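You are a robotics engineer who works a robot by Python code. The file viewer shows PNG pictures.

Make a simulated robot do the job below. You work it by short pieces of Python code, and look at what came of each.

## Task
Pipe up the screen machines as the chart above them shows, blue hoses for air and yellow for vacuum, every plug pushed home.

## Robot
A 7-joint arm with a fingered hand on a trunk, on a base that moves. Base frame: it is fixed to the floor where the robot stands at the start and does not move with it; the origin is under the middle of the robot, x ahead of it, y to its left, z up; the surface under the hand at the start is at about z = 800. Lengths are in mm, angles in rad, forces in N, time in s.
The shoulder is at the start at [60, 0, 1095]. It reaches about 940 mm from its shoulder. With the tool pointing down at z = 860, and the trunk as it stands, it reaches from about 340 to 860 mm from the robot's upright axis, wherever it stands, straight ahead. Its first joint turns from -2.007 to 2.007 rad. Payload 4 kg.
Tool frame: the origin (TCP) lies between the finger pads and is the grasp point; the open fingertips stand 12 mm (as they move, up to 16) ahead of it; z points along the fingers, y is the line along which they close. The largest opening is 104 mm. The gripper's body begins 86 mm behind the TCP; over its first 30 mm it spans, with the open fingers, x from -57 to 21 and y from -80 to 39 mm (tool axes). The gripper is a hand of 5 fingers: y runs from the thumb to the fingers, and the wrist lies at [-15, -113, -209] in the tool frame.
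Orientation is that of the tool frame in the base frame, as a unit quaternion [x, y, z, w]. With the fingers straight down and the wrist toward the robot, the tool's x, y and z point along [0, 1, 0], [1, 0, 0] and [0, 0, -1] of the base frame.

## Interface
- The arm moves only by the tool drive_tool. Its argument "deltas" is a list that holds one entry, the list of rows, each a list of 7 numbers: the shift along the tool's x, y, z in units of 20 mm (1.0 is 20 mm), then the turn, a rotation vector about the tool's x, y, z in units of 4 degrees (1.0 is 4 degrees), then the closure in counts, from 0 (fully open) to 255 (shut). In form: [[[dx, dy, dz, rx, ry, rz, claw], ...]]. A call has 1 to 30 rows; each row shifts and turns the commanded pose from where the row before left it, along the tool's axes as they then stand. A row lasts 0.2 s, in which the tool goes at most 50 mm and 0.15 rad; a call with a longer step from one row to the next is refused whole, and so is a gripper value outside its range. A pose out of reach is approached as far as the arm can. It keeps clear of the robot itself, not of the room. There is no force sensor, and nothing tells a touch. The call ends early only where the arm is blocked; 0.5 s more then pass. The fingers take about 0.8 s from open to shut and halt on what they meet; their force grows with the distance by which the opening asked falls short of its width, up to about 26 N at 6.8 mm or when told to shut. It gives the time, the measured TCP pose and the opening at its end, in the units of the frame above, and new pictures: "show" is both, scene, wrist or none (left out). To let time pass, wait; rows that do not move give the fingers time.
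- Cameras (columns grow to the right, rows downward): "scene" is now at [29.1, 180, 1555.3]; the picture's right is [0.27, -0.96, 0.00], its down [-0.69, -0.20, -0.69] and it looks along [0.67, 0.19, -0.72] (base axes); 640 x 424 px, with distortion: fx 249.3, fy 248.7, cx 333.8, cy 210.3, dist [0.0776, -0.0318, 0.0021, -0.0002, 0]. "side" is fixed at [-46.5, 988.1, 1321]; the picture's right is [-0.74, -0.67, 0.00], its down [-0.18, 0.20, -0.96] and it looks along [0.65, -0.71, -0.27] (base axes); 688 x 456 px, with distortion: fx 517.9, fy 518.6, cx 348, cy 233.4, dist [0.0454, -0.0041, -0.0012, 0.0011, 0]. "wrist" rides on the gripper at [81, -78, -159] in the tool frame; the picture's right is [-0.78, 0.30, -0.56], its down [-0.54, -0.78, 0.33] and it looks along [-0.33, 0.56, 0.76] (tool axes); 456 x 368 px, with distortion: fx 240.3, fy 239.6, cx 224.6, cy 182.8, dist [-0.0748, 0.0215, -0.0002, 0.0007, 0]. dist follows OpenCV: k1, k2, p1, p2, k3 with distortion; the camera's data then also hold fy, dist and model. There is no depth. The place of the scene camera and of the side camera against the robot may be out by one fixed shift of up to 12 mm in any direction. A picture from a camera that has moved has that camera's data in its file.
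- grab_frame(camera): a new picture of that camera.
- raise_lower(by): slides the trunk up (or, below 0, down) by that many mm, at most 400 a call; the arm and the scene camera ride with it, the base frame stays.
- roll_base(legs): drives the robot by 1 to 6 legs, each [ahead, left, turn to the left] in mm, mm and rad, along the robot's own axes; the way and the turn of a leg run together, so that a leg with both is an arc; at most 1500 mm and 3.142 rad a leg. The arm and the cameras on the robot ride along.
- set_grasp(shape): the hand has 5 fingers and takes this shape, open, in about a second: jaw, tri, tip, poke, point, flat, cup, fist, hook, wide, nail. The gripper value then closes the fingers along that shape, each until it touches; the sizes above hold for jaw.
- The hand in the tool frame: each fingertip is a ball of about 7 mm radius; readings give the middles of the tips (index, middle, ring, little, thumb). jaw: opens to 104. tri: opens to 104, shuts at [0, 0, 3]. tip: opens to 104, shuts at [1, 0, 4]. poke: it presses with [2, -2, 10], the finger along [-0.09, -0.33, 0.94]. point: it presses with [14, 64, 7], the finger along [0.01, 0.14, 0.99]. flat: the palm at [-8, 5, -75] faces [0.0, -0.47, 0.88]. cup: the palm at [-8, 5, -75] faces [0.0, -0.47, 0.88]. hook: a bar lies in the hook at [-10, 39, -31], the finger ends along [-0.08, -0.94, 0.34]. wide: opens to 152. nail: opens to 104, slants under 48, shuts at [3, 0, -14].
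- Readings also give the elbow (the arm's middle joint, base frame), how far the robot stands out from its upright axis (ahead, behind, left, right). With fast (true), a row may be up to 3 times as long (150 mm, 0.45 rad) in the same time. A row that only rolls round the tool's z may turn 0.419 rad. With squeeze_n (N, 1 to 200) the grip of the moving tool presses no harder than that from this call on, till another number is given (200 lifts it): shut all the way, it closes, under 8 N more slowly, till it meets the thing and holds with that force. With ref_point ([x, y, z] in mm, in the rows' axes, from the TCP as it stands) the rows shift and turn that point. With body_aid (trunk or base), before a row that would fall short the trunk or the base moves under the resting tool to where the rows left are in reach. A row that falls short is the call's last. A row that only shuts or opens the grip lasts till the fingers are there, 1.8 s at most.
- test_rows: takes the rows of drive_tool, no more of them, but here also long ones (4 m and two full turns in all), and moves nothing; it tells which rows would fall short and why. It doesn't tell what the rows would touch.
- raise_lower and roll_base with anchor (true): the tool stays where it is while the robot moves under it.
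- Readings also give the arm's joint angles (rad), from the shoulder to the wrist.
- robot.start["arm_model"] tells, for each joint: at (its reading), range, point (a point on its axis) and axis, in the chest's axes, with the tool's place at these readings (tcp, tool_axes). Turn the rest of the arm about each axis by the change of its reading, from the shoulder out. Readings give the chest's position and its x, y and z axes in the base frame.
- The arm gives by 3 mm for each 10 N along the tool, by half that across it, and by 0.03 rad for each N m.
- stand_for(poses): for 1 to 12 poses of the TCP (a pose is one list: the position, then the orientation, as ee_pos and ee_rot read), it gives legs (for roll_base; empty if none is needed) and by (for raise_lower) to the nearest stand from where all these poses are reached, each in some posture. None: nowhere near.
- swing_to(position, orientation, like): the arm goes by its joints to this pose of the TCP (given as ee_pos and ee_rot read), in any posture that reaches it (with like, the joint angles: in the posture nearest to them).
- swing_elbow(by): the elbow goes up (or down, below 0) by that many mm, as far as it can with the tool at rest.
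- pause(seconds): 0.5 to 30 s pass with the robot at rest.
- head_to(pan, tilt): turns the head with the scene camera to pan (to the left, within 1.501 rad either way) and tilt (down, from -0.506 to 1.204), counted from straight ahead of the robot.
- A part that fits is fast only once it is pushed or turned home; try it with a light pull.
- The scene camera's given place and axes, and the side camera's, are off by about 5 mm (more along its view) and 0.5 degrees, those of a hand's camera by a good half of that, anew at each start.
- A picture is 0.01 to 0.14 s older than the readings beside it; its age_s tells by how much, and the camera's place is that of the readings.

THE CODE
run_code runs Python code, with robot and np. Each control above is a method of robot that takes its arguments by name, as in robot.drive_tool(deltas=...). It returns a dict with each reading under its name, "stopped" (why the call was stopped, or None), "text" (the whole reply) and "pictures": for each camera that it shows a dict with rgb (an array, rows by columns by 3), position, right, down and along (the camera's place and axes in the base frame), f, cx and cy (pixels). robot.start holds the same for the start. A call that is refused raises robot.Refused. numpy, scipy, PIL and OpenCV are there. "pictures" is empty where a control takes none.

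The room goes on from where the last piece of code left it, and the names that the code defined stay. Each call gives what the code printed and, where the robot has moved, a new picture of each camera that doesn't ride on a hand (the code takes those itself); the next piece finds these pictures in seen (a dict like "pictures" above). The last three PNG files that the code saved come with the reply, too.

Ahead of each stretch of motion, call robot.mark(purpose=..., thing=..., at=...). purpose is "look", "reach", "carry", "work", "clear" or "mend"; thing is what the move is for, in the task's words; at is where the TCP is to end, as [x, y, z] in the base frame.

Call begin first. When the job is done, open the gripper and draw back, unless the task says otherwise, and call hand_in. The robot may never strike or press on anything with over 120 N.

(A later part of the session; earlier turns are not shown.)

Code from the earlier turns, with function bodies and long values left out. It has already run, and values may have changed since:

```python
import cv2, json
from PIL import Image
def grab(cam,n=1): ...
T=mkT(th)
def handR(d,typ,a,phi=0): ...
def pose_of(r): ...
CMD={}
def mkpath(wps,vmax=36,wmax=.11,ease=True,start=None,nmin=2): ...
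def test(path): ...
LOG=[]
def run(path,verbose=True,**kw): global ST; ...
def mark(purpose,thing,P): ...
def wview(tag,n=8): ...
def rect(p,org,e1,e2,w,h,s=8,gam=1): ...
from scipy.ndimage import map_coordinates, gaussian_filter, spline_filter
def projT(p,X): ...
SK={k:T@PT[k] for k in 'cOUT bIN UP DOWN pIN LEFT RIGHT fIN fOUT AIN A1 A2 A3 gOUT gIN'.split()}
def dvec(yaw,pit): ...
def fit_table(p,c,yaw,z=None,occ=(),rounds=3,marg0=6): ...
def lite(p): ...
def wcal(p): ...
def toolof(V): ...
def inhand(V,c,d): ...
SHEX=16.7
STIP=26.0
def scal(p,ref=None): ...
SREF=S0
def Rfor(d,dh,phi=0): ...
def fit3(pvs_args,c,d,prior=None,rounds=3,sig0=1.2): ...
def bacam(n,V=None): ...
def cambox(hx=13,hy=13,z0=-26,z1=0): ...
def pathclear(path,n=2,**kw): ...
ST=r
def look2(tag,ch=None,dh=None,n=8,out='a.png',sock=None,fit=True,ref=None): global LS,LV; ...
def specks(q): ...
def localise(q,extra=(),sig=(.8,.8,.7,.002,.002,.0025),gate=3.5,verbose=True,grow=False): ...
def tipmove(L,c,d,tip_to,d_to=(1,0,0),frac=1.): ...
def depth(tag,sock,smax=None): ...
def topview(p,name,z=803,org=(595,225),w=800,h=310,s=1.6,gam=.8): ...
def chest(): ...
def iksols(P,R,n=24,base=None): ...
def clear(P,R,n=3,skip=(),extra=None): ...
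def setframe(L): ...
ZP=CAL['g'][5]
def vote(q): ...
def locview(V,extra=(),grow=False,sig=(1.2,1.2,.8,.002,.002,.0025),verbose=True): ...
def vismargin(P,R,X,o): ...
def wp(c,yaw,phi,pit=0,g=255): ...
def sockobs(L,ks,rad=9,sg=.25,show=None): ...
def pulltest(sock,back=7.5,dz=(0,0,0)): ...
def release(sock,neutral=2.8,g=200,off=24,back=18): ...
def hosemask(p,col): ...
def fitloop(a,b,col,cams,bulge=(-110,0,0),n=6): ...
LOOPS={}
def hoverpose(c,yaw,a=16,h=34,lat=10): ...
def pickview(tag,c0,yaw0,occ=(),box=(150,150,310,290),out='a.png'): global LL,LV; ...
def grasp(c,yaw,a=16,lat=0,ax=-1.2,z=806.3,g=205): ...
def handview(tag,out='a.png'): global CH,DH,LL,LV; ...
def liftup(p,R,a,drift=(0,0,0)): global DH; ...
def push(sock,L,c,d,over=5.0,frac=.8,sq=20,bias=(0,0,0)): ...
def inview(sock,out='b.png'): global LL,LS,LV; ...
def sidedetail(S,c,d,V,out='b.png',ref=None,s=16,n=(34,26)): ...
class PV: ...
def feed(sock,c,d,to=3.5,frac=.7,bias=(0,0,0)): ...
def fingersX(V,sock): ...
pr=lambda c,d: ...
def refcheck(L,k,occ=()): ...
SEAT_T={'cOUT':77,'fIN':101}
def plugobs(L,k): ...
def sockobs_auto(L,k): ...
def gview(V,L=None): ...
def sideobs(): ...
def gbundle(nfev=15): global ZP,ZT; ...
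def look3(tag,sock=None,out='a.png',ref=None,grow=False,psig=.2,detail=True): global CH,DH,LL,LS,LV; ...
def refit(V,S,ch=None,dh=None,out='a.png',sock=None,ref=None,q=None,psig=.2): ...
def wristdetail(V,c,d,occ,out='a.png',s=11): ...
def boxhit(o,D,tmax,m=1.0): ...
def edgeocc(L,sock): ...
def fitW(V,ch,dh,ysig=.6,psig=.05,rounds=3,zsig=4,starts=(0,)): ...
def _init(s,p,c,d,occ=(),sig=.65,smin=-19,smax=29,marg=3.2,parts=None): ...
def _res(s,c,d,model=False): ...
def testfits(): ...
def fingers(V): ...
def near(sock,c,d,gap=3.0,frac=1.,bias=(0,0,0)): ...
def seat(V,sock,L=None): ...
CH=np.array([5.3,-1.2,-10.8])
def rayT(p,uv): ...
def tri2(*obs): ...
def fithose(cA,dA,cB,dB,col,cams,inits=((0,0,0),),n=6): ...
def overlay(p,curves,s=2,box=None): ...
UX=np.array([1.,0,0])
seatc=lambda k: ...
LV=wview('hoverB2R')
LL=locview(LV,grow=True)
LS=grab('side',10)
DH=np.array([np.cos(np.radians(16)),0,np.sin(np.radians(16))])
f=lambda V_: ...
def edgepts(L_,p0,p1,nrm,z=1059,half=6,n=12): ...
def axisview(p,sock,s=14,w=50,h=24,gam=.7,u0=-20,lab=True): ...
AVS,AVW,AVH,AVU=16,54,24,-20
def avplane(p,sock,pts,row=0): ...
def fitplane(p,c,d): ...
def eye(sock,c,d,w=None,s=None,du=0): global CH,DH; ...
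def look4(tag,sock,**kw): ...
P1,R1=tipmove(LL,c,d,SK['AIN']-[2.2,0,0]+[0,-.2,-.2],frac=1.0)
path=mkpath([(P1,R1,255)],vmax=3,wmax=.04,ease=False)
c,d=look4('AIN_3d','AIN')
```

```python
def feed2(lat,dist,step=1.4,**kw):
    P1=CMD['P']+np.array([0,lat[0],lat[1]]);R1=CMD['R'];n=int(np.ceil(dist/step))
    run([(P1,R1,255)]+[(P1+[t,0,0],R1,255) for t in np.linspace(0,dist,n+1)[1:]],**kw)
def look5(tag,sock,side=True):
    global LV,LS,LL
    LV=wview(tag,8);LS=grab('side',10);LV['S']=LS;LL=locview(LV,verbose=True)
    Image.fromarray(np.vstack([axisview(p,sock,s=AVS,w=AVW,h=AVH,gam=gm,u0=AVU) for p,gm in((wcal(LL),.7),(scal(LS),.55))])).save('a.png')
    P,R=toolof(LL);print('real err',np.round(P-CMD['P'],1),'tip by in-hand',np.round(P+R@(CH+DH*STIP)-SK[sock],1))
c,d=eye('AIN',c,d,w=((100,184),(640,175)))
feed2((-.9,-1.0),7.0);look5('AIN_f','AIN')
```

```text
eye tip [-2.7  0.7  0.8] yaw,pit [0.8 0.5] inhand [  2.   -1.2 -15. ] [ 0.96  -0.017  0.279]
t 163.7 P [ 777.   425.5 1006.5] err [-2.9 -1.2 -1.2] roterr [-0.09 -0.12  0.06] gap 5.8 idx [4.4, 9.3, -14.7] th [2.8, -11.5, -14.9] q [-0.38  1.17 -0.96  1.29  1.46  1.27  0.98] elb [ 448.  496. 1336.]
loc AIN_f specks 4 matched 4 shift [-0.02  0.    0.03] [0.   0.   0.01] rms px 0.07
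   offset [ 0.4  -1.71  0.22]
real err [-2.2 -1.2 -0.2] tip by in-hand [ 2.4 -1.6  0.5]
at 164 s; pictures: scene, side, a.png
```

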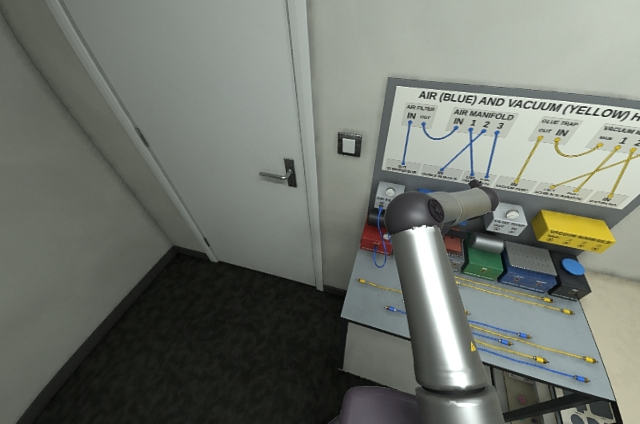

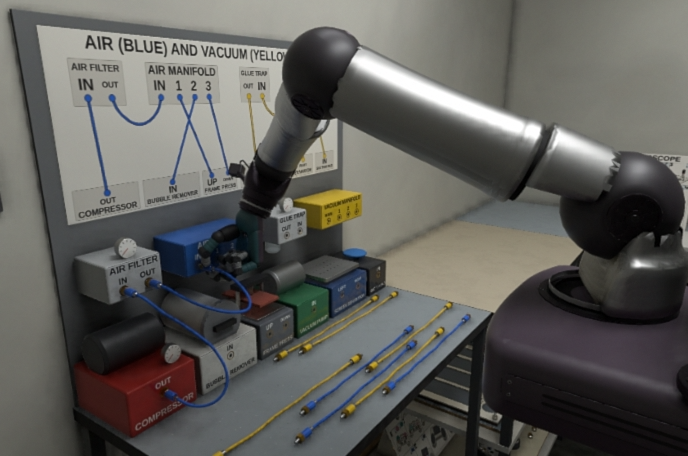

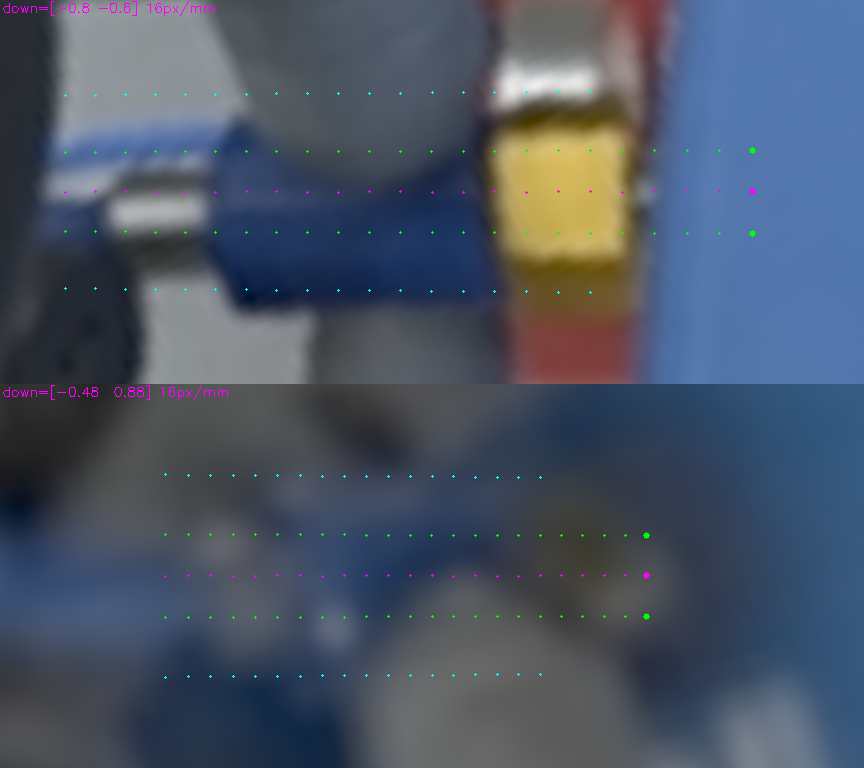

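```python
def push2(dist,lat=(0,0),sq=15,step=1.8):
    P0=CMD['P'].copy();R1=CMD['R'];n=int(np.ceil(dist/step));l=np.array([0,lat[0],lat[1]])
    run([(P0+[t,0,0]+l*min(1,t/(dist*.45)),R1,255) for t in np.linspace(0,dist,n+1)[1:]],squeeze_n=sq)
push2(10.0,(1.1,.8));look5('AIN_p','AIN');a=inview('AIN')
```

```text
t 165.2 P [ 784.8  425.4 1007.3] err [-5.2 -2.4 -1.2] roterr [-0.01  0.25 -0.11] gap 6.6 idx [4.4, 9.3, -14.7] th [1.9, -12.3, -15.7] q [-0.37  1.2  -0.97  1.25  1.47  1.29  1.  ] elb [ 452.  496. 1333.]
loc AIN_p specks 6 matched 5 shift [0.2  0.11 0.29] [-0.02  0.01 -0.  ] rms px 0.11
   offset [-0.02 -1.11  0.35]
real err [-6.  -2.2 -2.1] tip by in-hand [ 8.6 -1.5 -0.6]
seat -4.33 off [-1.9 -0.6] d [1.   0.01 0.  ] inhand [ -1.5  -1.  -16.2]
at 165 s; pictures: scene, side, a.png, b.png
```

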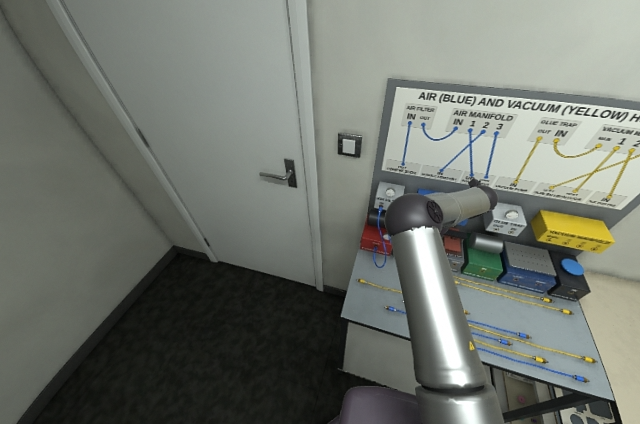

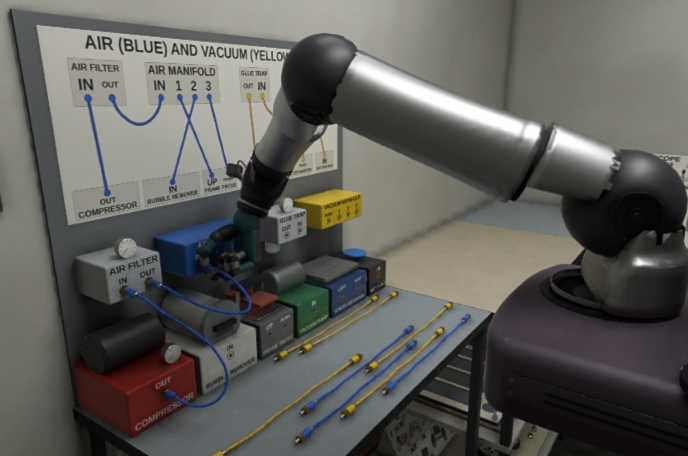

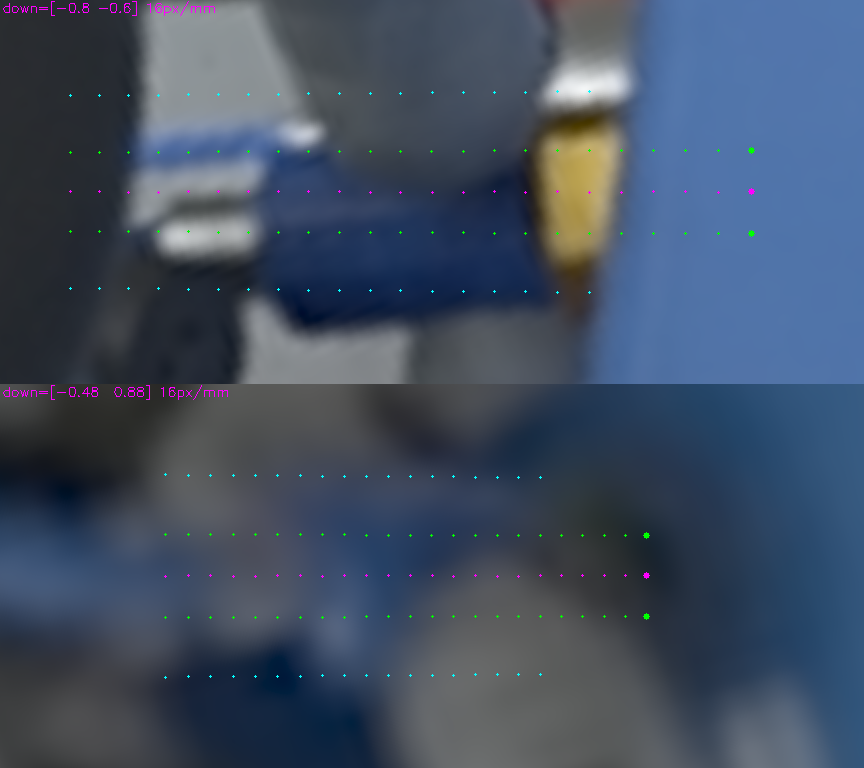

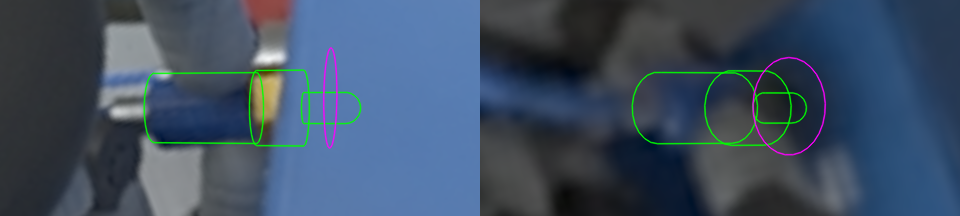

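```python
P0=CMD['P'].copy();R1=CMD['R']
run([(P0+np.array(x),R1,255) for x in ((0,.9,.6),(.3,1.8,1.3),(.8,2.4,1.8),(1.3,2.6,2.0))]);look5('AIN_p2','AIN');a=inview('AIN')
```

```text
t 166.2 P [ 786.4  428.2 1008. ] err [-4.9 -2.2 -2.5] roterr [-0.01  0.25 -0.11] gap 6.4 idx [4.4, 9.3, -14.7] th [1.9, -12.1, -15.4] q [-0.37  1.2  -0.97  1.24  1.47  1.29  1.01] elb [ 454.  495. 1334.]
loc AIN_p2 specks 5 matched 4 shift [-0.   -0.01  0.02] [ 0.   -0.    0.01] rms px 0.11
   offset [-0.32 -0.96  0.14]
real err [-4.3 -3.6 -3.9] tip by in-hand [11.6 -0.3 -0.5]
seat -0.03 off [-0.8 -0.3] d [ 0.99 -0.11 -0.04] inhand [ -0.1  -1.4 -16. ]
at 166 s; pictures: scene, side, a.png, b.png
```

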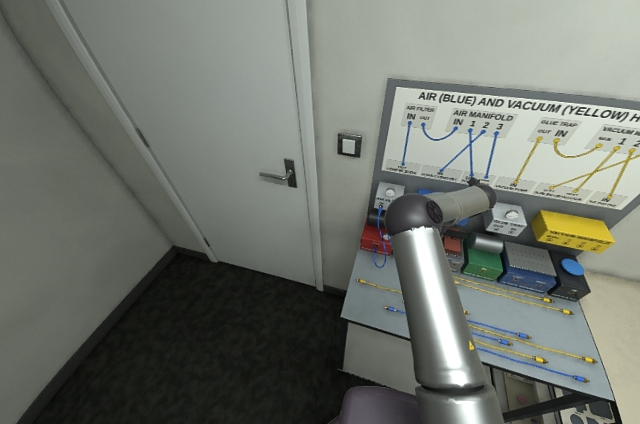

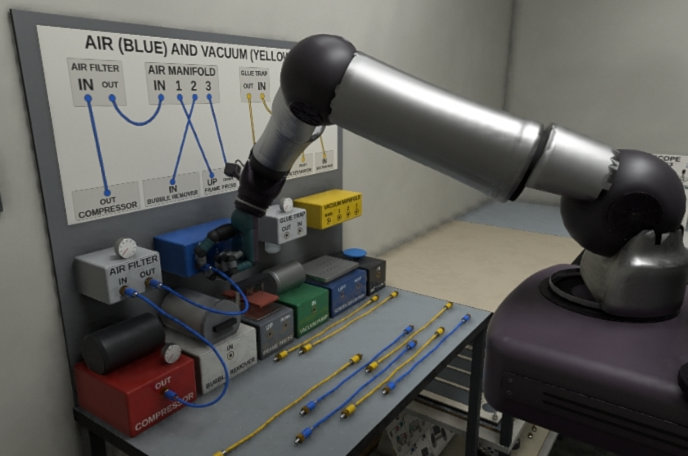

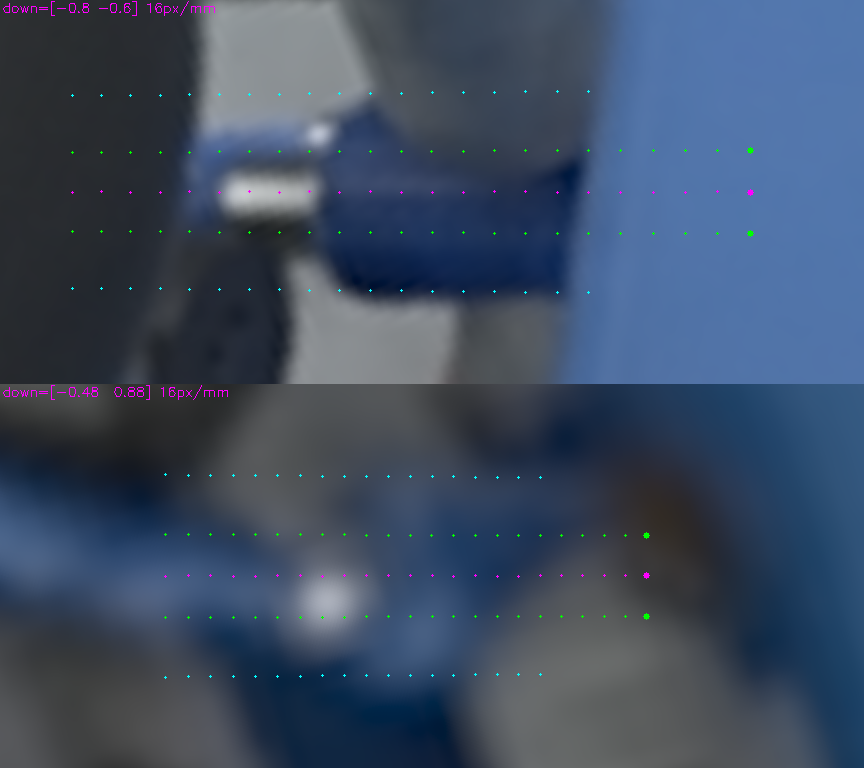

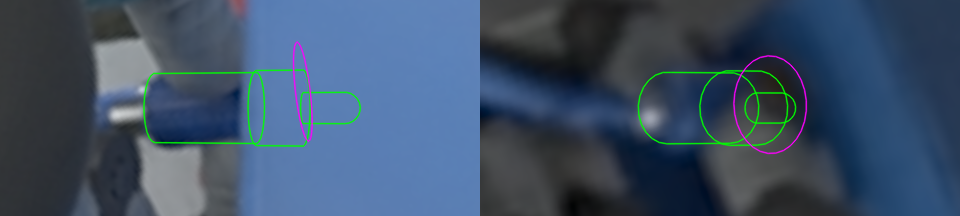

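```python
def pull2(sock,back=7.0,lat=(0,0)):
    La=LL;P1=CMD['P'].copy();R1=CMD['R'];l=np.array([0,lat[0],lat[1]])
    a0=axisview(wcal(LL),sock,s=AVS,w=AVW,h=18,gam=.7,u0=AVU)
    run([(P1-[t,0,0]+l*min(1,t/(back*.6)),R1,255) for t in(back*.35,back*.7,back)])
    V=wview('pull',6);b,Lb,cb,db=seat(V,sock)
    print('seat pulled',b,'tool moved',np.round(toolof(Lb)[0]-toolof(La)[0],2),'real err',np.round(toolof(Lb)[0]-CMD['P'],1))
    Image.fromarray(np.vstack([a0,axisview(wcal(Lb),sock,s=AVS,w=AVW,h=18,gam=.7,u0=AVU)])).save('a.png')
pull2('AIN',7.5,(-2.2,-2.0))
```

```text
t 167.0 P [ 785.2  428.1 1007.6] err [ 1.5 -0.1 -0.9] roterr [ 0.06 -0.19 -0.09] gap 5.9 idx [3.8, 8.1, -13.6] th [3.1, -12.8, -15.5] q [-0.38  1.19 -0.97  1.26  1.47  1.28  0.99] elb [ 446.  496. 1336.]
seat pulled -0.02 tool moved [-2.1   0.19  0.89] real err [ 1.1 -1.2 -1.1]
at 167 s; pictures: scene, side, a.png
```

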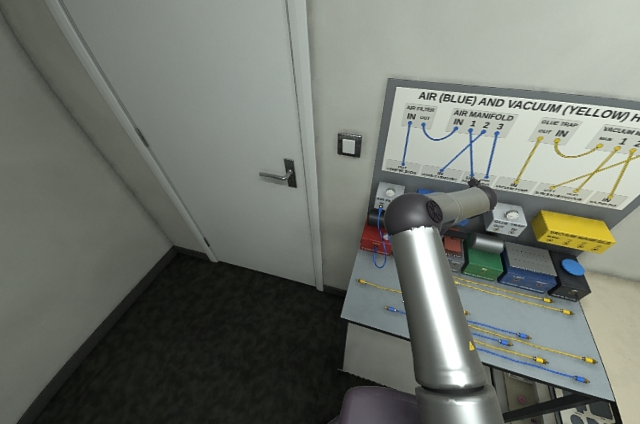

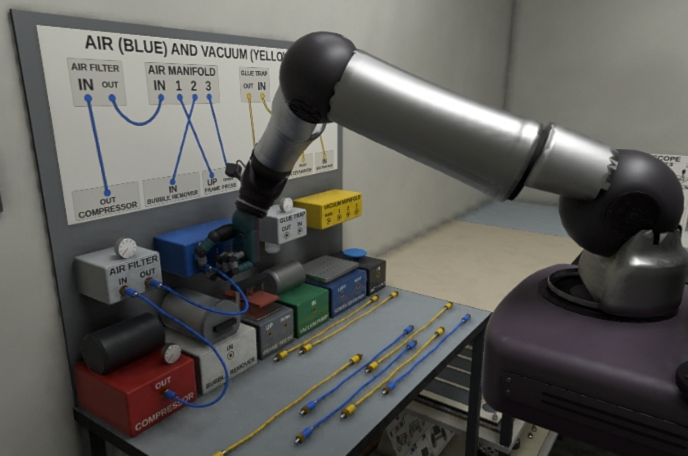

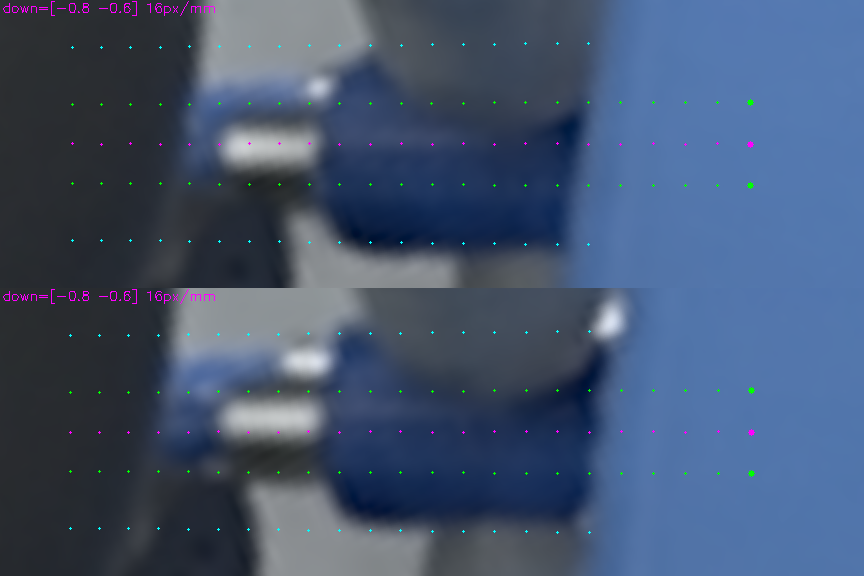

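```python
SEAT_T['AIN']=ST['time']
S=grab('side',8);s_=scal(S)
LOOPS['f-A']=(fithose(seatc('fOUT'),UX,seatc('AIN'),UX,'B',[s_,wcal(LL)],inits=((0,0,-40),(-40,0,-60))),2.5)
print(np.round(LOOPS['f-A'][0][::6]))
B3L,yw,e=fit_table(s_,np.array([563,396,ZP]),np.radians(90),z=ZP);print(B3L,np.degrees(yw),e)
mark('clear','let go of the plug in air manifold IN',CMD['P']+[-20,-25,15])
W=release('AIN',neutral=1.0)
H=hoverpose(B3L,np.degrees(yw))
Rm=handR(dvec(np.radians(35),0),'A',16,30)
path=mkpath(W+[((660,352,985),Rm,203),((575,385,880),H[1],205),H],vmax=36,wmax=.12)
print(len(path),pathclear(path,4,extra=LOOPS));print(test(path))
```

```text
[[ 767.  516. 1015.]
 [ 727.  518. 1013.]
 [ 688.  515. 1006.]
 [ 659.  502.  996.]
 [ 646.  479.  988.]
 [ 657.  458.  976.]
 [ 674.  438.  966.]
 [ 685.  418.  967.]
 [ 700.  409.  985.]
 [ 733.  411. 1007.]]
[562.30131611 397.45637157 806.43634371] 89.79987046826395 4.668292723246127
21 [(8.8, 'thIP', 'AM', 0), (14.3, 'iTip', 'f-A', 1), (24.7, 'iTip', 'f-A', 2), (33.0, 'iTip', 'table', 20)]
every row is in reach
fingertips at the last pose, as now bent (base frame): [[516.0, 467.0, 840.0], [496.0, 444.0, 870.0], [496.0, 426.0, 874.0], [495.0, 413.0, 877.0], [477.0, 462.0, 841.0]]
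at 169 s; pictures: scene, side
```

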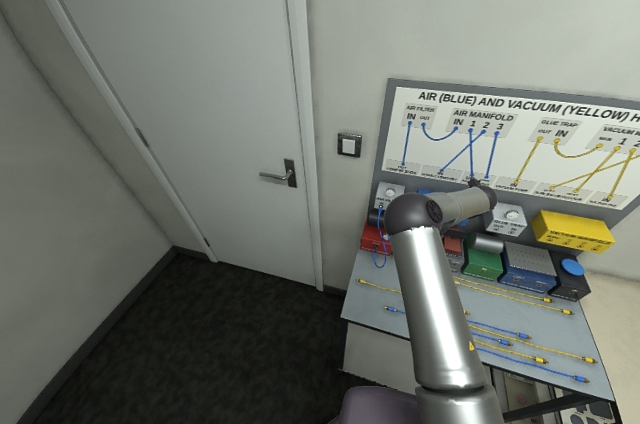

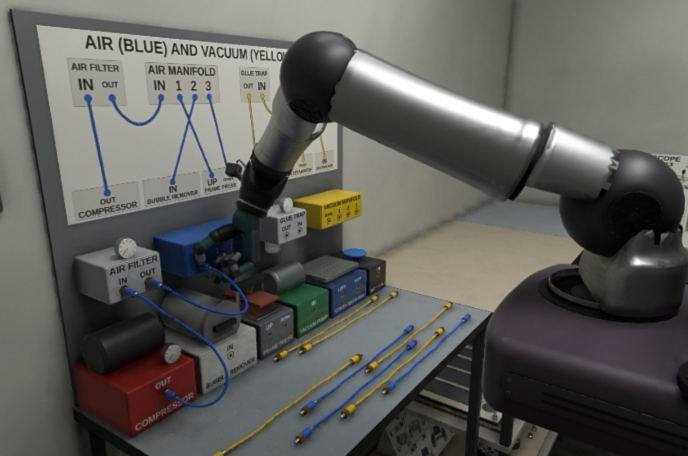

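```python
run(path[:5],verbose=False) if False else None
mark('reach','left plug of a blue hose, for bubble remover IN',H[0]-[0,0,35])
run(path);c,yaw=pickview('hoverB3L',B3L,90)
```

```text
t 173.6 P [552.1 400.3 826.8] err [-1.  1. -0.] roterr [0.14 0.13 0.07] gap 21.5 idx [3.5, 18.3, -14.5] th [2.9, -18.0, -15.0] q [-0.65  1.4  -0.79  2.12  2.6   1.18 -1.83] elb [ 421.  582. 1262.]
loc hoverB3L specks 32 matched 29 shift [ 0.09  0.24 -0.06] [-0.17  0.01 -0.07] rms px 0.15
   offset [ 0.28 -0.99 -0.01]
plug [562.9 395.8 806.4] yaw 89.7 rms 2.4
at 174 s; pictures: scene, side, a.png
```

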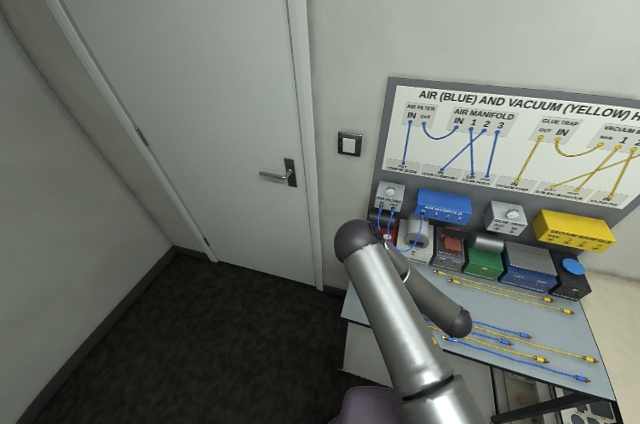

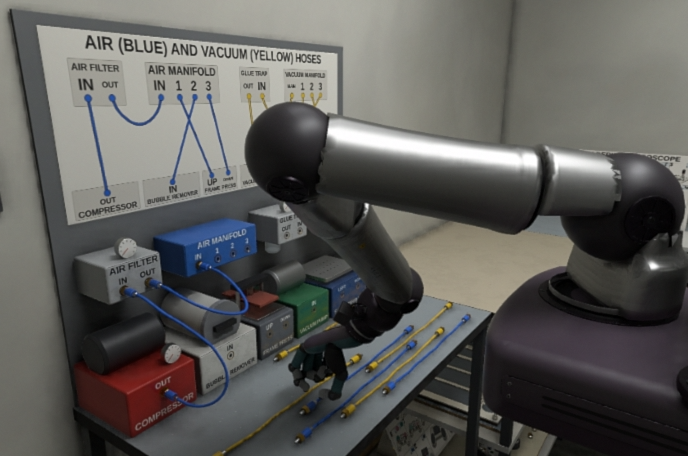

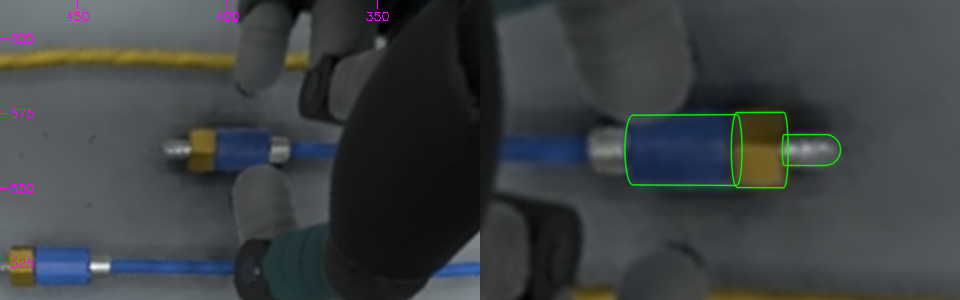

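```python
p,R=grasp(c,yaw,a=16,ax=-2.0)
mark('carry','blue hose plug to bubble remover IN',SK['bIN']-[30,-12,8])
liftup(p,R,16,drift=(4,4,0));c,d=handview('holdB3L')
```

```text
[(106.5, 'iMCP', 'f-A', 0), (106.7, 'iMCP', 'f-A', 1)]
t 176.1 P [565.2 393.6 791.6] err [ 1.5 -2.  -0. ] roterr [ 0.03 -0.23 -0.16] gap 16.4 idx [3.2, 14.6, -13.8] th [4.0, -15.0, -15.7] q [-0.6   1.48 -0.75  2.02  2.65  1.16 -1.84] elb [ 436.  575. 1234.]
t 177.9 P [567.3 399.4 819.5] err [-0.3 -0.2 -1.1] roterr [0.05 0.07 0.05] gap 9.1 idx [4.2, 12.1, -14.6] th [3.2, -11.7, -15.1] q [-0.62  1.41 -0.79  2.07  2.59  1.15 -1.81] elb [ 426.  579. 1257.]
inhand [  4.6   0.2 -11. ] [0.961 0.025 0.275] [6.8] mid [  3.7   0.2 -14.8] apart 23.8
at 178 s; pictures: scene, side, a.png
```

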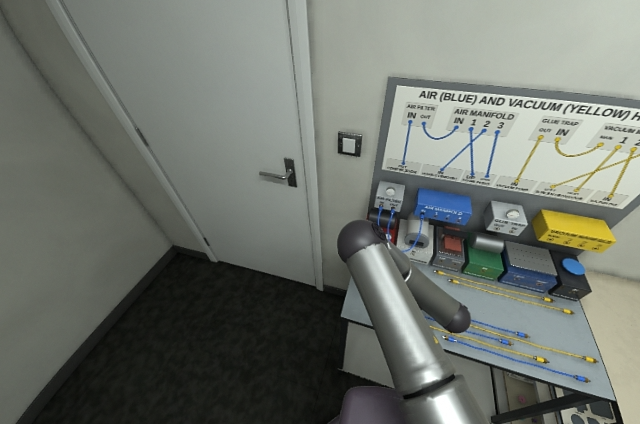

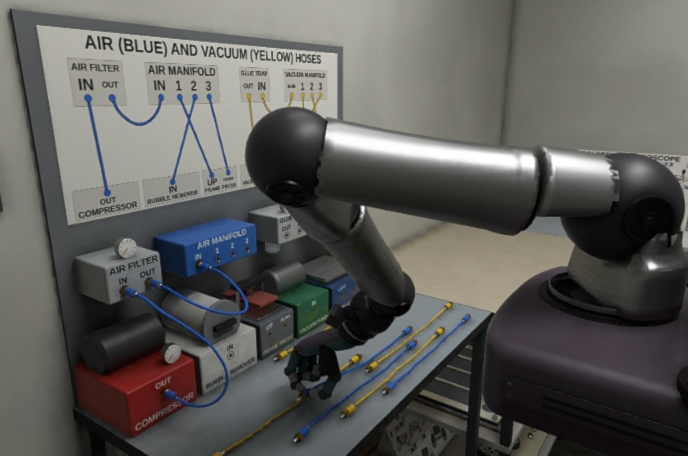

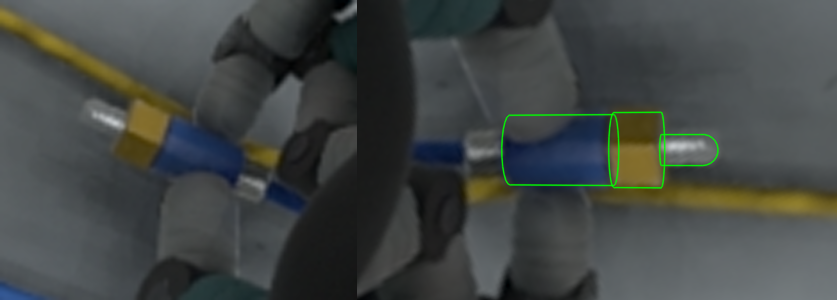

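```python
sk=SK['bIN']
W=[wp((603,410,858),62,20),wp((660,410,853),18,52),wp(sk-[STIP+14,0,0],0,62)]
path=mkpath(W,vmax=26,wmax=.10);print(len(path),pathclear(path,4,extra=LOOPS));t=test(path);print(t)
if t.startswith('every') and pathclear(path,1,extra=LOOPS)[0][0]>5:
    run(path,squeeze_n=12);c,d=look4('bIN_14','bIN')
```

```text
21 [(16.9, 'mPIP', 'table', 20), (17.7, 'mPIP', 'table', 19), (19.4, 'mPIP', 'table', 18), (22.0, 'mPIP', 'table', 17)]
every row is in reach
fingertips at the last pose, as now bent (base frame): [[642.0, 484.0, 840.0], [623.0, 457.0, 870.0], [604.0, 453.0, 872.0], [593.0, 450.0, 874.0], [639.0, 493.0, 861.0]]
t 182.6 P [699.  415.9 844.1] err [ 0.8 -1.3 -0.5] roterr [0.05 0.06 0.12] gap 7.5 idx [4.0, 10.1, -14.3] th [2.9, -11.6, -14.9] q [-0.22  1.25 -0.55  1.52  1.56  0.88  0.52] elb [ 473.  446. 1313.]
ref cOUT [ 0.26 -0.24]
loc bIN_14 specks 13 matched 10 shift [ 0.08  0.18 -0.07] [0.01 0.01 0.08] rms px 0.14
   offset [-0.12  0.42 -0.17]
wrist inhand [  5.1  -0.8 -10.3] [ 0.955 -0.108  0.276] tip [-13.    1.4   3. ] yaw,pit [3.8 6.6]
both inhand [  4.7  -0.8 -10.6] [ 0.933 -0.074  0.352] tip [-13.4   2.6   1.3] yaw,pit [6.9 2.7]
sd [0.05 0.12 0.15 0.01 0.01] [3.3, 2.0] tips apart 21.7 mid [  3.4  -0.8 -14.6]
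real err [ 0.7 -1.2 -0.6]
at 186 s; pictures: scene, side, c.png, a.png
```

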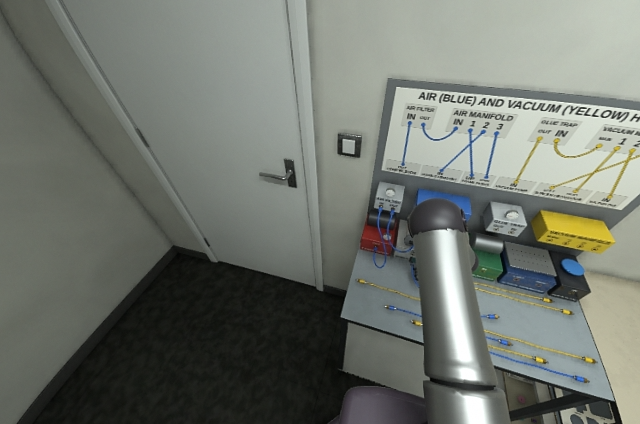

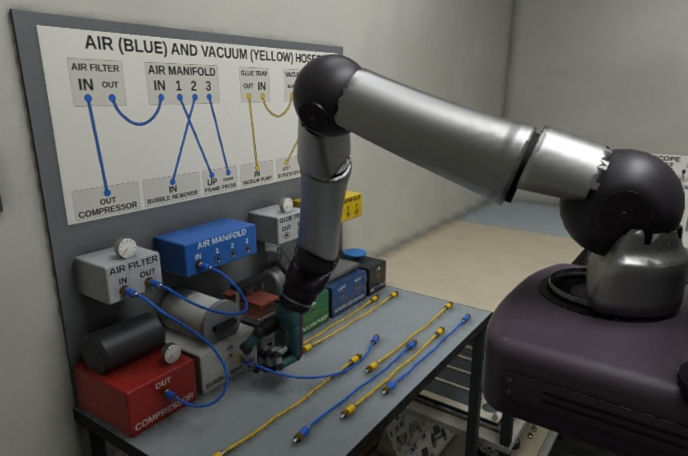

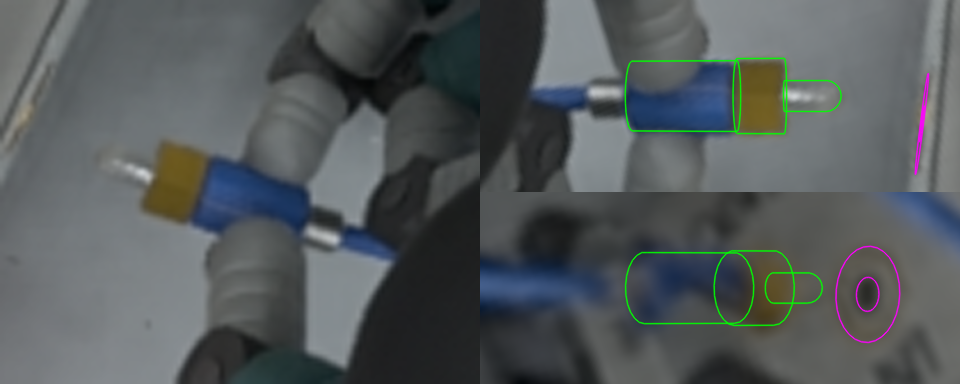

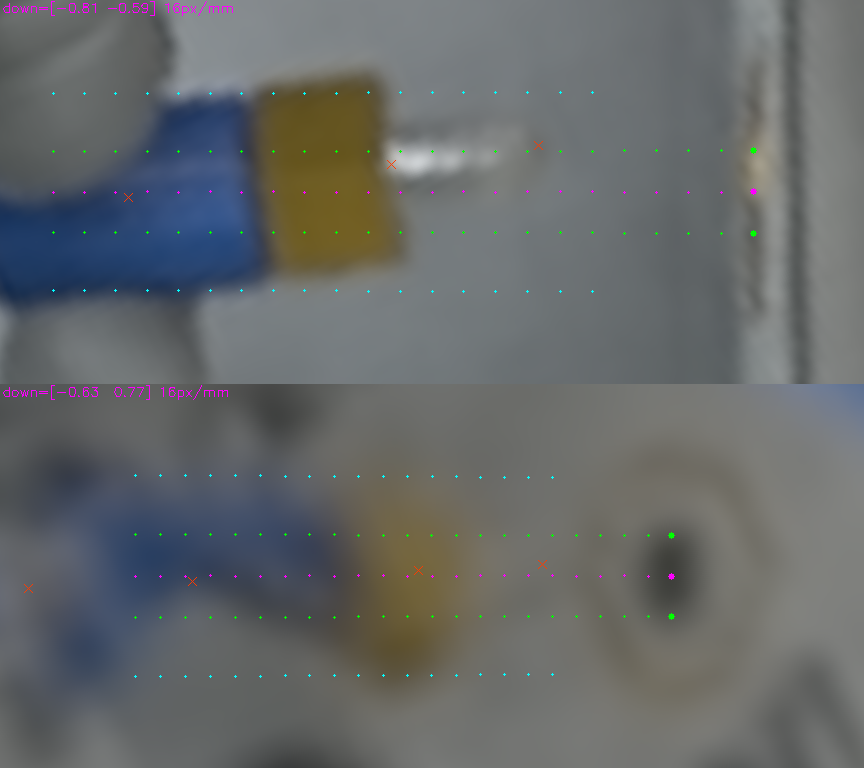

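```python
def strip(p,X0,d,t0,t1,half=12,step=.25):
    """mean colour across the line X0+t*d (t0..t1); across coordinate as in axisview"""
    oc=T@p['position'];v=X0+d*(t0+t1)/2-oc;v/=np.linalg.norm(v);e2=np.cross(v,d);e2/=np.linalg.norm(e2)
    s=np.arange(-half,half+1e-6,step);tt=np.linspace(t0,t1,9)
    X=X0+tt[:,None,None]*d+s[None,:,None]*e2;uv=projT(p,X.reshape(-1,3))
    g=np.stack([map_coordinates(p['rgbf'][...,k],[uv[:,1],uv[:,0]],order=3,mode='nearest') for k in range(3)],1).reshape(len(tt),len(s),3).mean(0)
    return s,g,e2
def halfmax(s,y,fr=.5):
    n=len(s);b0,b1=y[:6].mean(),y[-6:].mean();y=y-np.linspace(b0,b1,n);m=y.max();i=np.where(y>m*fr)[0]
    a,b=i[0],i[-1];sa=np.interp(m*fr,[y[a-1],y[a]],[s[a-1],s[a]]);sb=np.interp(m*fr,[y[min(b+1,n-1)],y[b]],[s[min(b+1,n-1)],s[b]])
    return round((sa+sb)/2,2),round(sb-sa,1),round(m,1)
def sockoff(Sx,sock):
    s,g,e2=strip(scal(Sx),SK[sock],UX,-1.5,1.5,half=6);return halfmax(s,-g.mean(1))
def nutoff(p,c,d,t=(11,15)):
    s,g,e2=strip(p,c,d,*t);return halfmax(s,(g[:,0]-g[:,2])/(g[:,0]+g[:,2]+20)*100),halfmax(s,(g[:,0]-g[:,2])),np.round(e2,2)
print('sock',sockoff(LS,'bIN'),sockoff(SREF,'bIN'))
print('nut side',nutoff(scal(LS),c,d),nutoff(scal(LS),c,d,(13,19)));print('nut wrist',nutoff(wcal(LL),c,d))
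for k in SK: print(k,sockoff(SREF,k),end='; ')
for k in ('cOUT','fIN','fOUT','AIN'): print(k,'seated nut',nutoff(scal(LS),seatc(k),UX,(12,17)))
```

```text
sock (np.float64(-0.03), np.float64(5.6), np.float32(33.7)) (np.float64(0.0), np.float64(5.0), np.float32(68.4))
nut side ((np.float64(0.92), np.float64(11.5), np.float32(27.6)), (np.float64(0.59), np.float64(13.4), np.float32(21.0)), array([ 0.04, -0.61,  0.79])) ((np.float64(0.86), np.float64(10.7), np.float32(36.1)), (np.float64(0.54), np.float64(11.2), np.float32(34.1)), array([ 0.04, -0.61,  0.79]))
nut wrist ((np.float64(0.28), np.float64(11.4), np.float32(60.5)), (np.float64(0.35), np.float64(11.7), np.float32(74.0)), array([ 0.12, -0.79, -0.6 ]))
cOUT (np.float64(0.22), np.float64(4.1), np.float32(26.0)); bIN (np.float64(0.0), np.float64(5.0), np.float32(68.4)); UP (np.float64(-0.05), np.float64(4.8), np.float32(28.7)); DOWN (np.float64(0.01), np.float64(5.1), np.float32(27.0)); pIN (np.float64(0.01), np.float64(5.2), np.float32(18.6)); LEFT (np.float64(-0.33), np.float64(6.3), np.float32(15.7)); RIGHT (np.float64(-0.54), np.float64(5.8), np.float32(15.9)); fIN (np.float64(0.08), np.float64(5.1), np.float32(97.5)); fOUT (np.float64(-0.05), np.float64(5.1), np.float32(94.2)); AIN (np.float64(-0.23), np.float64(4.3), np.float32(43.4)); A1 (np.float64(-0.05), np.float64(4.4), np.float32(42.0)); A2 (np.float64(0.0), np.float64(4.8), np.float32(39.6)); A3 (np.float64(0.1), np.float64(4.3), np.float32(35.4)); gOUT (np.float64(-0.15), np.float64(4.7), np.float32(54.2)); gIN (np.float64(-0.03), np.float64(4.5), np.float32(52.0)); MAIN (np.float64(-0.18), np.float64(3.6), np.float32(27.2)); V1 (np.float64(0.1), np.float64(5.2), np.float32(34.2)); V2 (np.float64(0.05), np.float64(5.3), np.float32(40.6)); V3 (np.float64(-0.26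), np.float64(4.4), np.float32(27.5)); sIN (np.float64(0.58), np.float64(5.7), np.float32(15.5)); cOUT seated nut ((np.float64(9.0), np.float64(3.2), np.float32(3.3)), (np.float64(-5.22), np.float64(-13.0), np.float32(1.1)), array([ 0.  , -0.73,  0.68]))
fIN seated nut ((np.float64(-6.6), np.float64(3.4), np.float32(11.8)), (np.float64(-0.03), np.float64(16.8), np.float32(10.7)), array([ 0.  , -0.59,  0.81]))
fOUT seated nut ((np.float64(-6.54), np.float64(4.2), np.float32(12.4)), (np.float64(-6.5), np.float64(4.2), np.float32(11.5)), array([ 0.  , -0.55,  0.84]))
AIN seated nut ((np.float64(0.88), np.float64(13.3), np.float32(46.2)), (np.float64(0.75), np.float64(13.9), np.float32(59.7)), array([ 0.  , -0.48,  0.88]))
at 186 s; pictures: none, as the robot has not moved
```

```python
c,d=eye('bIN',c,d,s=((28,589),(418,578)))
mark('work','push the blue plug home in bubble remover IN',SK['bIN']-[16,-10,6])
near('bIN',c,d,gap=3,frac=1.1,bias=(0,0,0));c,d=look4('bIN_3','bIN')
print('nut side',nutoff(scal(LS),c,d,(12,18))[:2],'wrist',nutoff(wcal(LL),c,d)[:2])
```

```text
eye tip [-13.4   2.3   1.8] yaw,pit [6.3 3.4] inhand [  4.8  -0.9 -10.8] [ 0.937 -0.081  0.339]
[(17.1, 'mPIP', 'table', 0), (17.5, 'mPIP', 'table', 1)]
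t 187.0 P [708.7 417.8 842.3] err [-0.4 -0.5 -2.3] roterr [-0.11  0.    0.08] gap 7.4 idx [4.0, 10.1, -14.3] th [2.9, -11.6, -14.9] q [-0.25  1.26 -0.58  1.49  1.53  0.87  0.72] elb [ 471.  457. 1312.]
ref cOUT [ 0.14 -0.45]
loc bIN_3 specks 11 matched 9 shift [ 0.13 -0.2   0.35] [ 0.04 -0.05 -0.01] rms px 0.2
   offset [0.91 0.09 0.41]
wrist inhand [  4.7  -0.7 -10.4] [ 0.937 -0.086  0.338] tip [-3.1  0.5 -1.5] yaw,pit [-0.6 -0.1]
both inhand [  4.6  -0.8 -10.6] [ 0.921 -0.065  0.383] tip [-3.3  1.3 -2.4] yaw,pit [ 1.2 -2.5]
sd [0.05 0.13 0.16 0.01 0.01] [3.3, 1.8] tips apart 21.7 mid [  3.4  -0.8 -14.6]
real err [ 0.5 -1.  -1.9]
nut side ((np.float64(0.86), np.float64(10.8), np.float32(24.0)), (np.float64(0.9), np.float64(13.3), np.float32(18.6))) wrist ((np.float64(0.34), np.float64(11.5), np.float32(61.3)), (np.float64(0.52), np.float64(11.7), np.float32(77.3)))
at 190 s; pictures: scene, side, c.png, a.png
```

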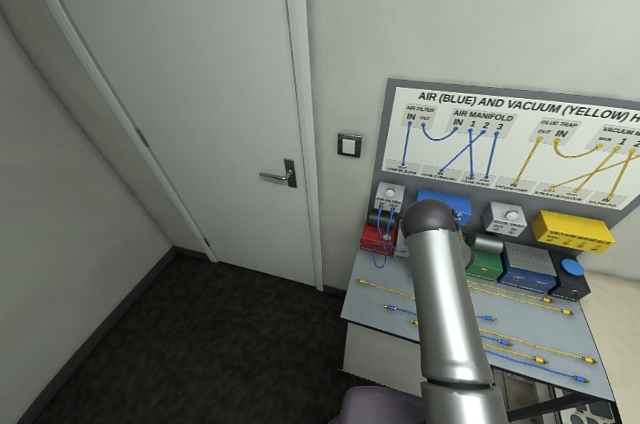

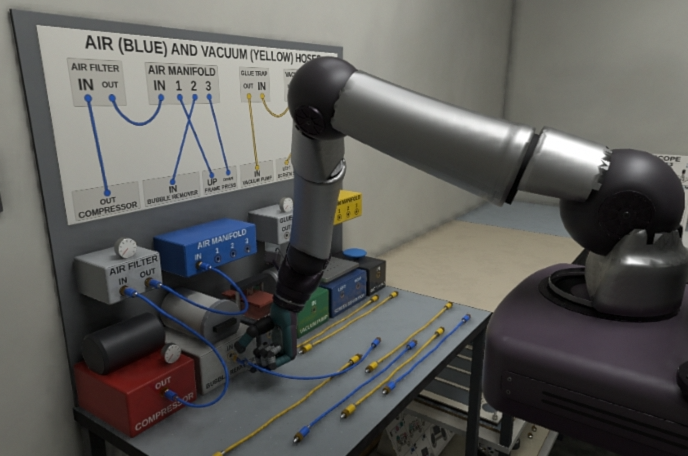

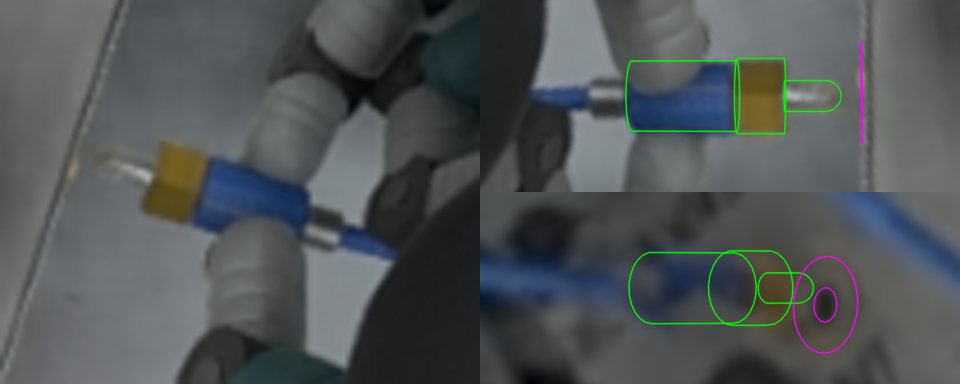

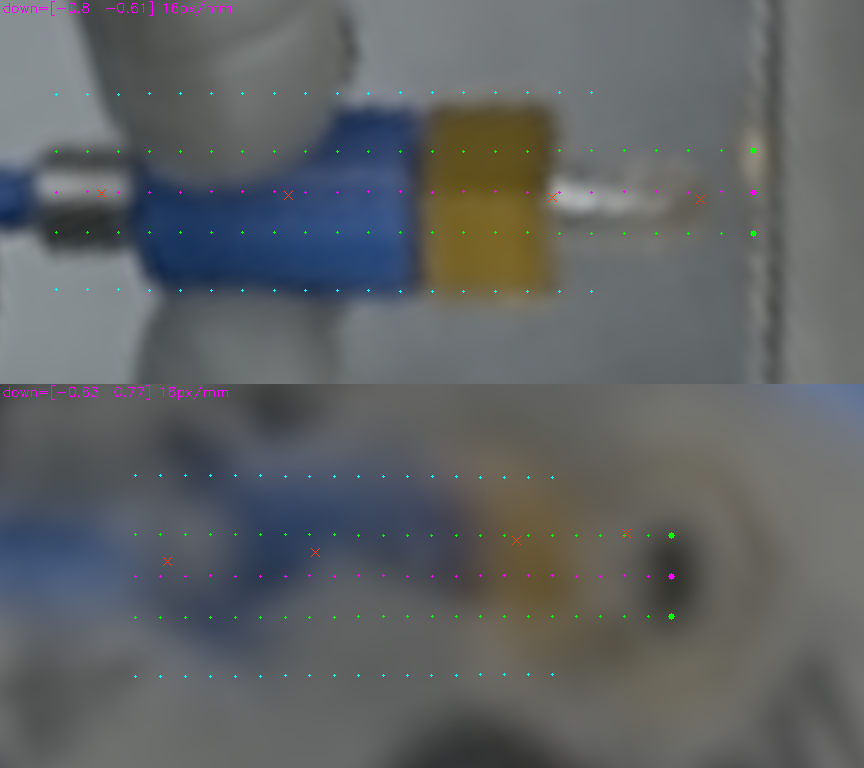

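```python
c,d=eye('bIN',c,d,w=((100,197),(640,200)),s=((167,560),(517,553)))
feed2((-.5,1.2),6.8);look5('bIN_f','bIN')
```

```text
eye tip [-3.3  0.5 -1.6] yaw,pit [ 0.3 -0.9] inhand [  4.7  -0.7 -10.9] [ 0.93  -0.081  0.358]
t 191.6 P [715.5 416.9 844. ] err [-0.5 -0.9 -1.8] roterr [-0.2  -0.02 -0.09] gap 7.3 idx [4.0, 10.1, -14.3] th [2.2, -12.1, -15.8] q [-0.25  1.27 -0.58  1.47  1.52  0.88  0.75] elb [ 472.  459. 1311.]
loc bIN_f specks 11 matched 8 shift [0.29 0.04 0.01] [0.04 0.06 0.1 ] rms px 0.17
   offset [ 0.89 -0.    0.14]
real err [-0.5 -1.1 -2.5] tip by in-hand [ 2.5 -0.  -1. ]
at 192 s; pictures: scene, side, a.png
```

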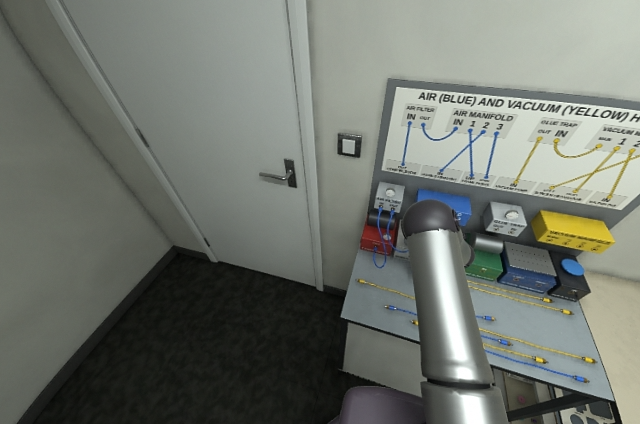

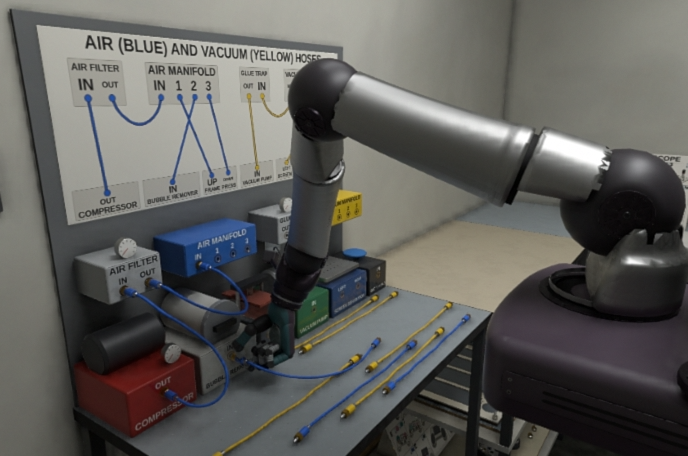

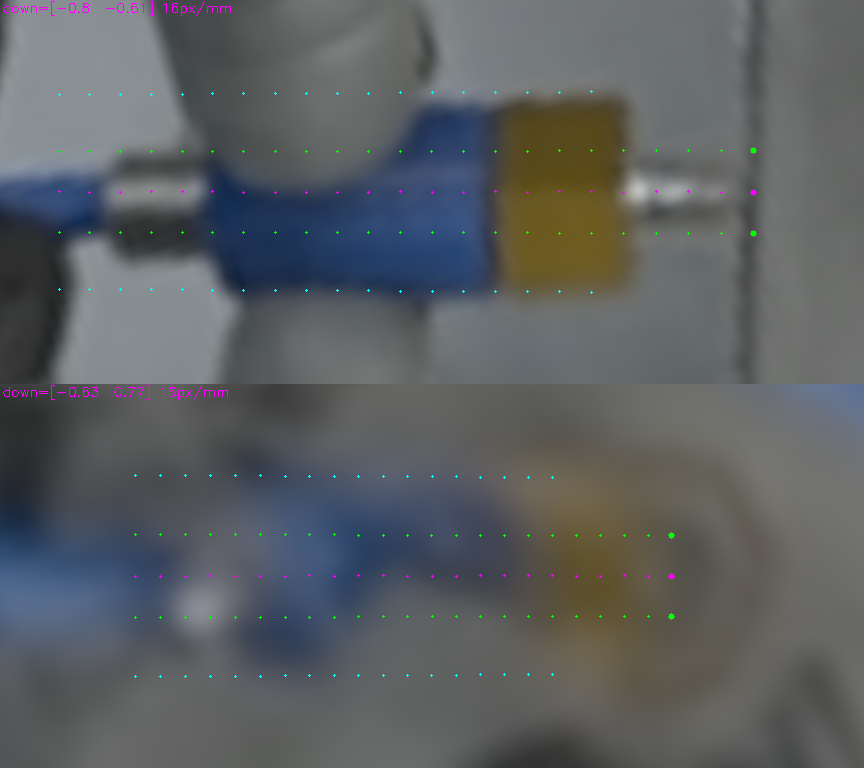

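```python
def push2(dist,lat=(0,0),sq=15,step=1.8,at=.65):
    P0=CMD['P'].copy();R1=CMD['R'];n=int(np.ceil(dist/step));l=np.array([0,lat[0],lat[1]])
    run([(P0+[t,0,0]+l*min(1,t/(dist*at)),R1,255) for t in np.linspace(0,dist,n+1)[1:]],squeeze_n=sq)
push2(11.5,(1.8,2.2),sq=14);look5('bIN_p','bIN');a=inview('bIN')
```

```text
t 193.5 P [723.8 417.6 846.3] err [-3.6 -2.  -1.7] roterr [-0.18  0.3  -0.16] gap 6.4 idx [3.5, 9.5, -13.9] th [1.2, -9.6, -15.7] q [-0.25  1.28 -0.58  1.43  1.5   0.88  0.79] elb [ 473.  460. 1309.]
loc bIN_p specks 6 matched 5 shift [ 0.55 -0.39  0.66] [0.   0.02 0.  ] rms px 0.21
   offset [0.69 0.39 0.7 ]
real err [-3.  -1.4 -2.8] tip by in-hand [11.5  1.4  0.9]
seat -0.16 off [1.4 0.4] d [ 1.   -0.06 -0.02] inhand [  2.6   0.2 -11.3]
at 211 s; pictures: scene, side, a.png, b.png
```

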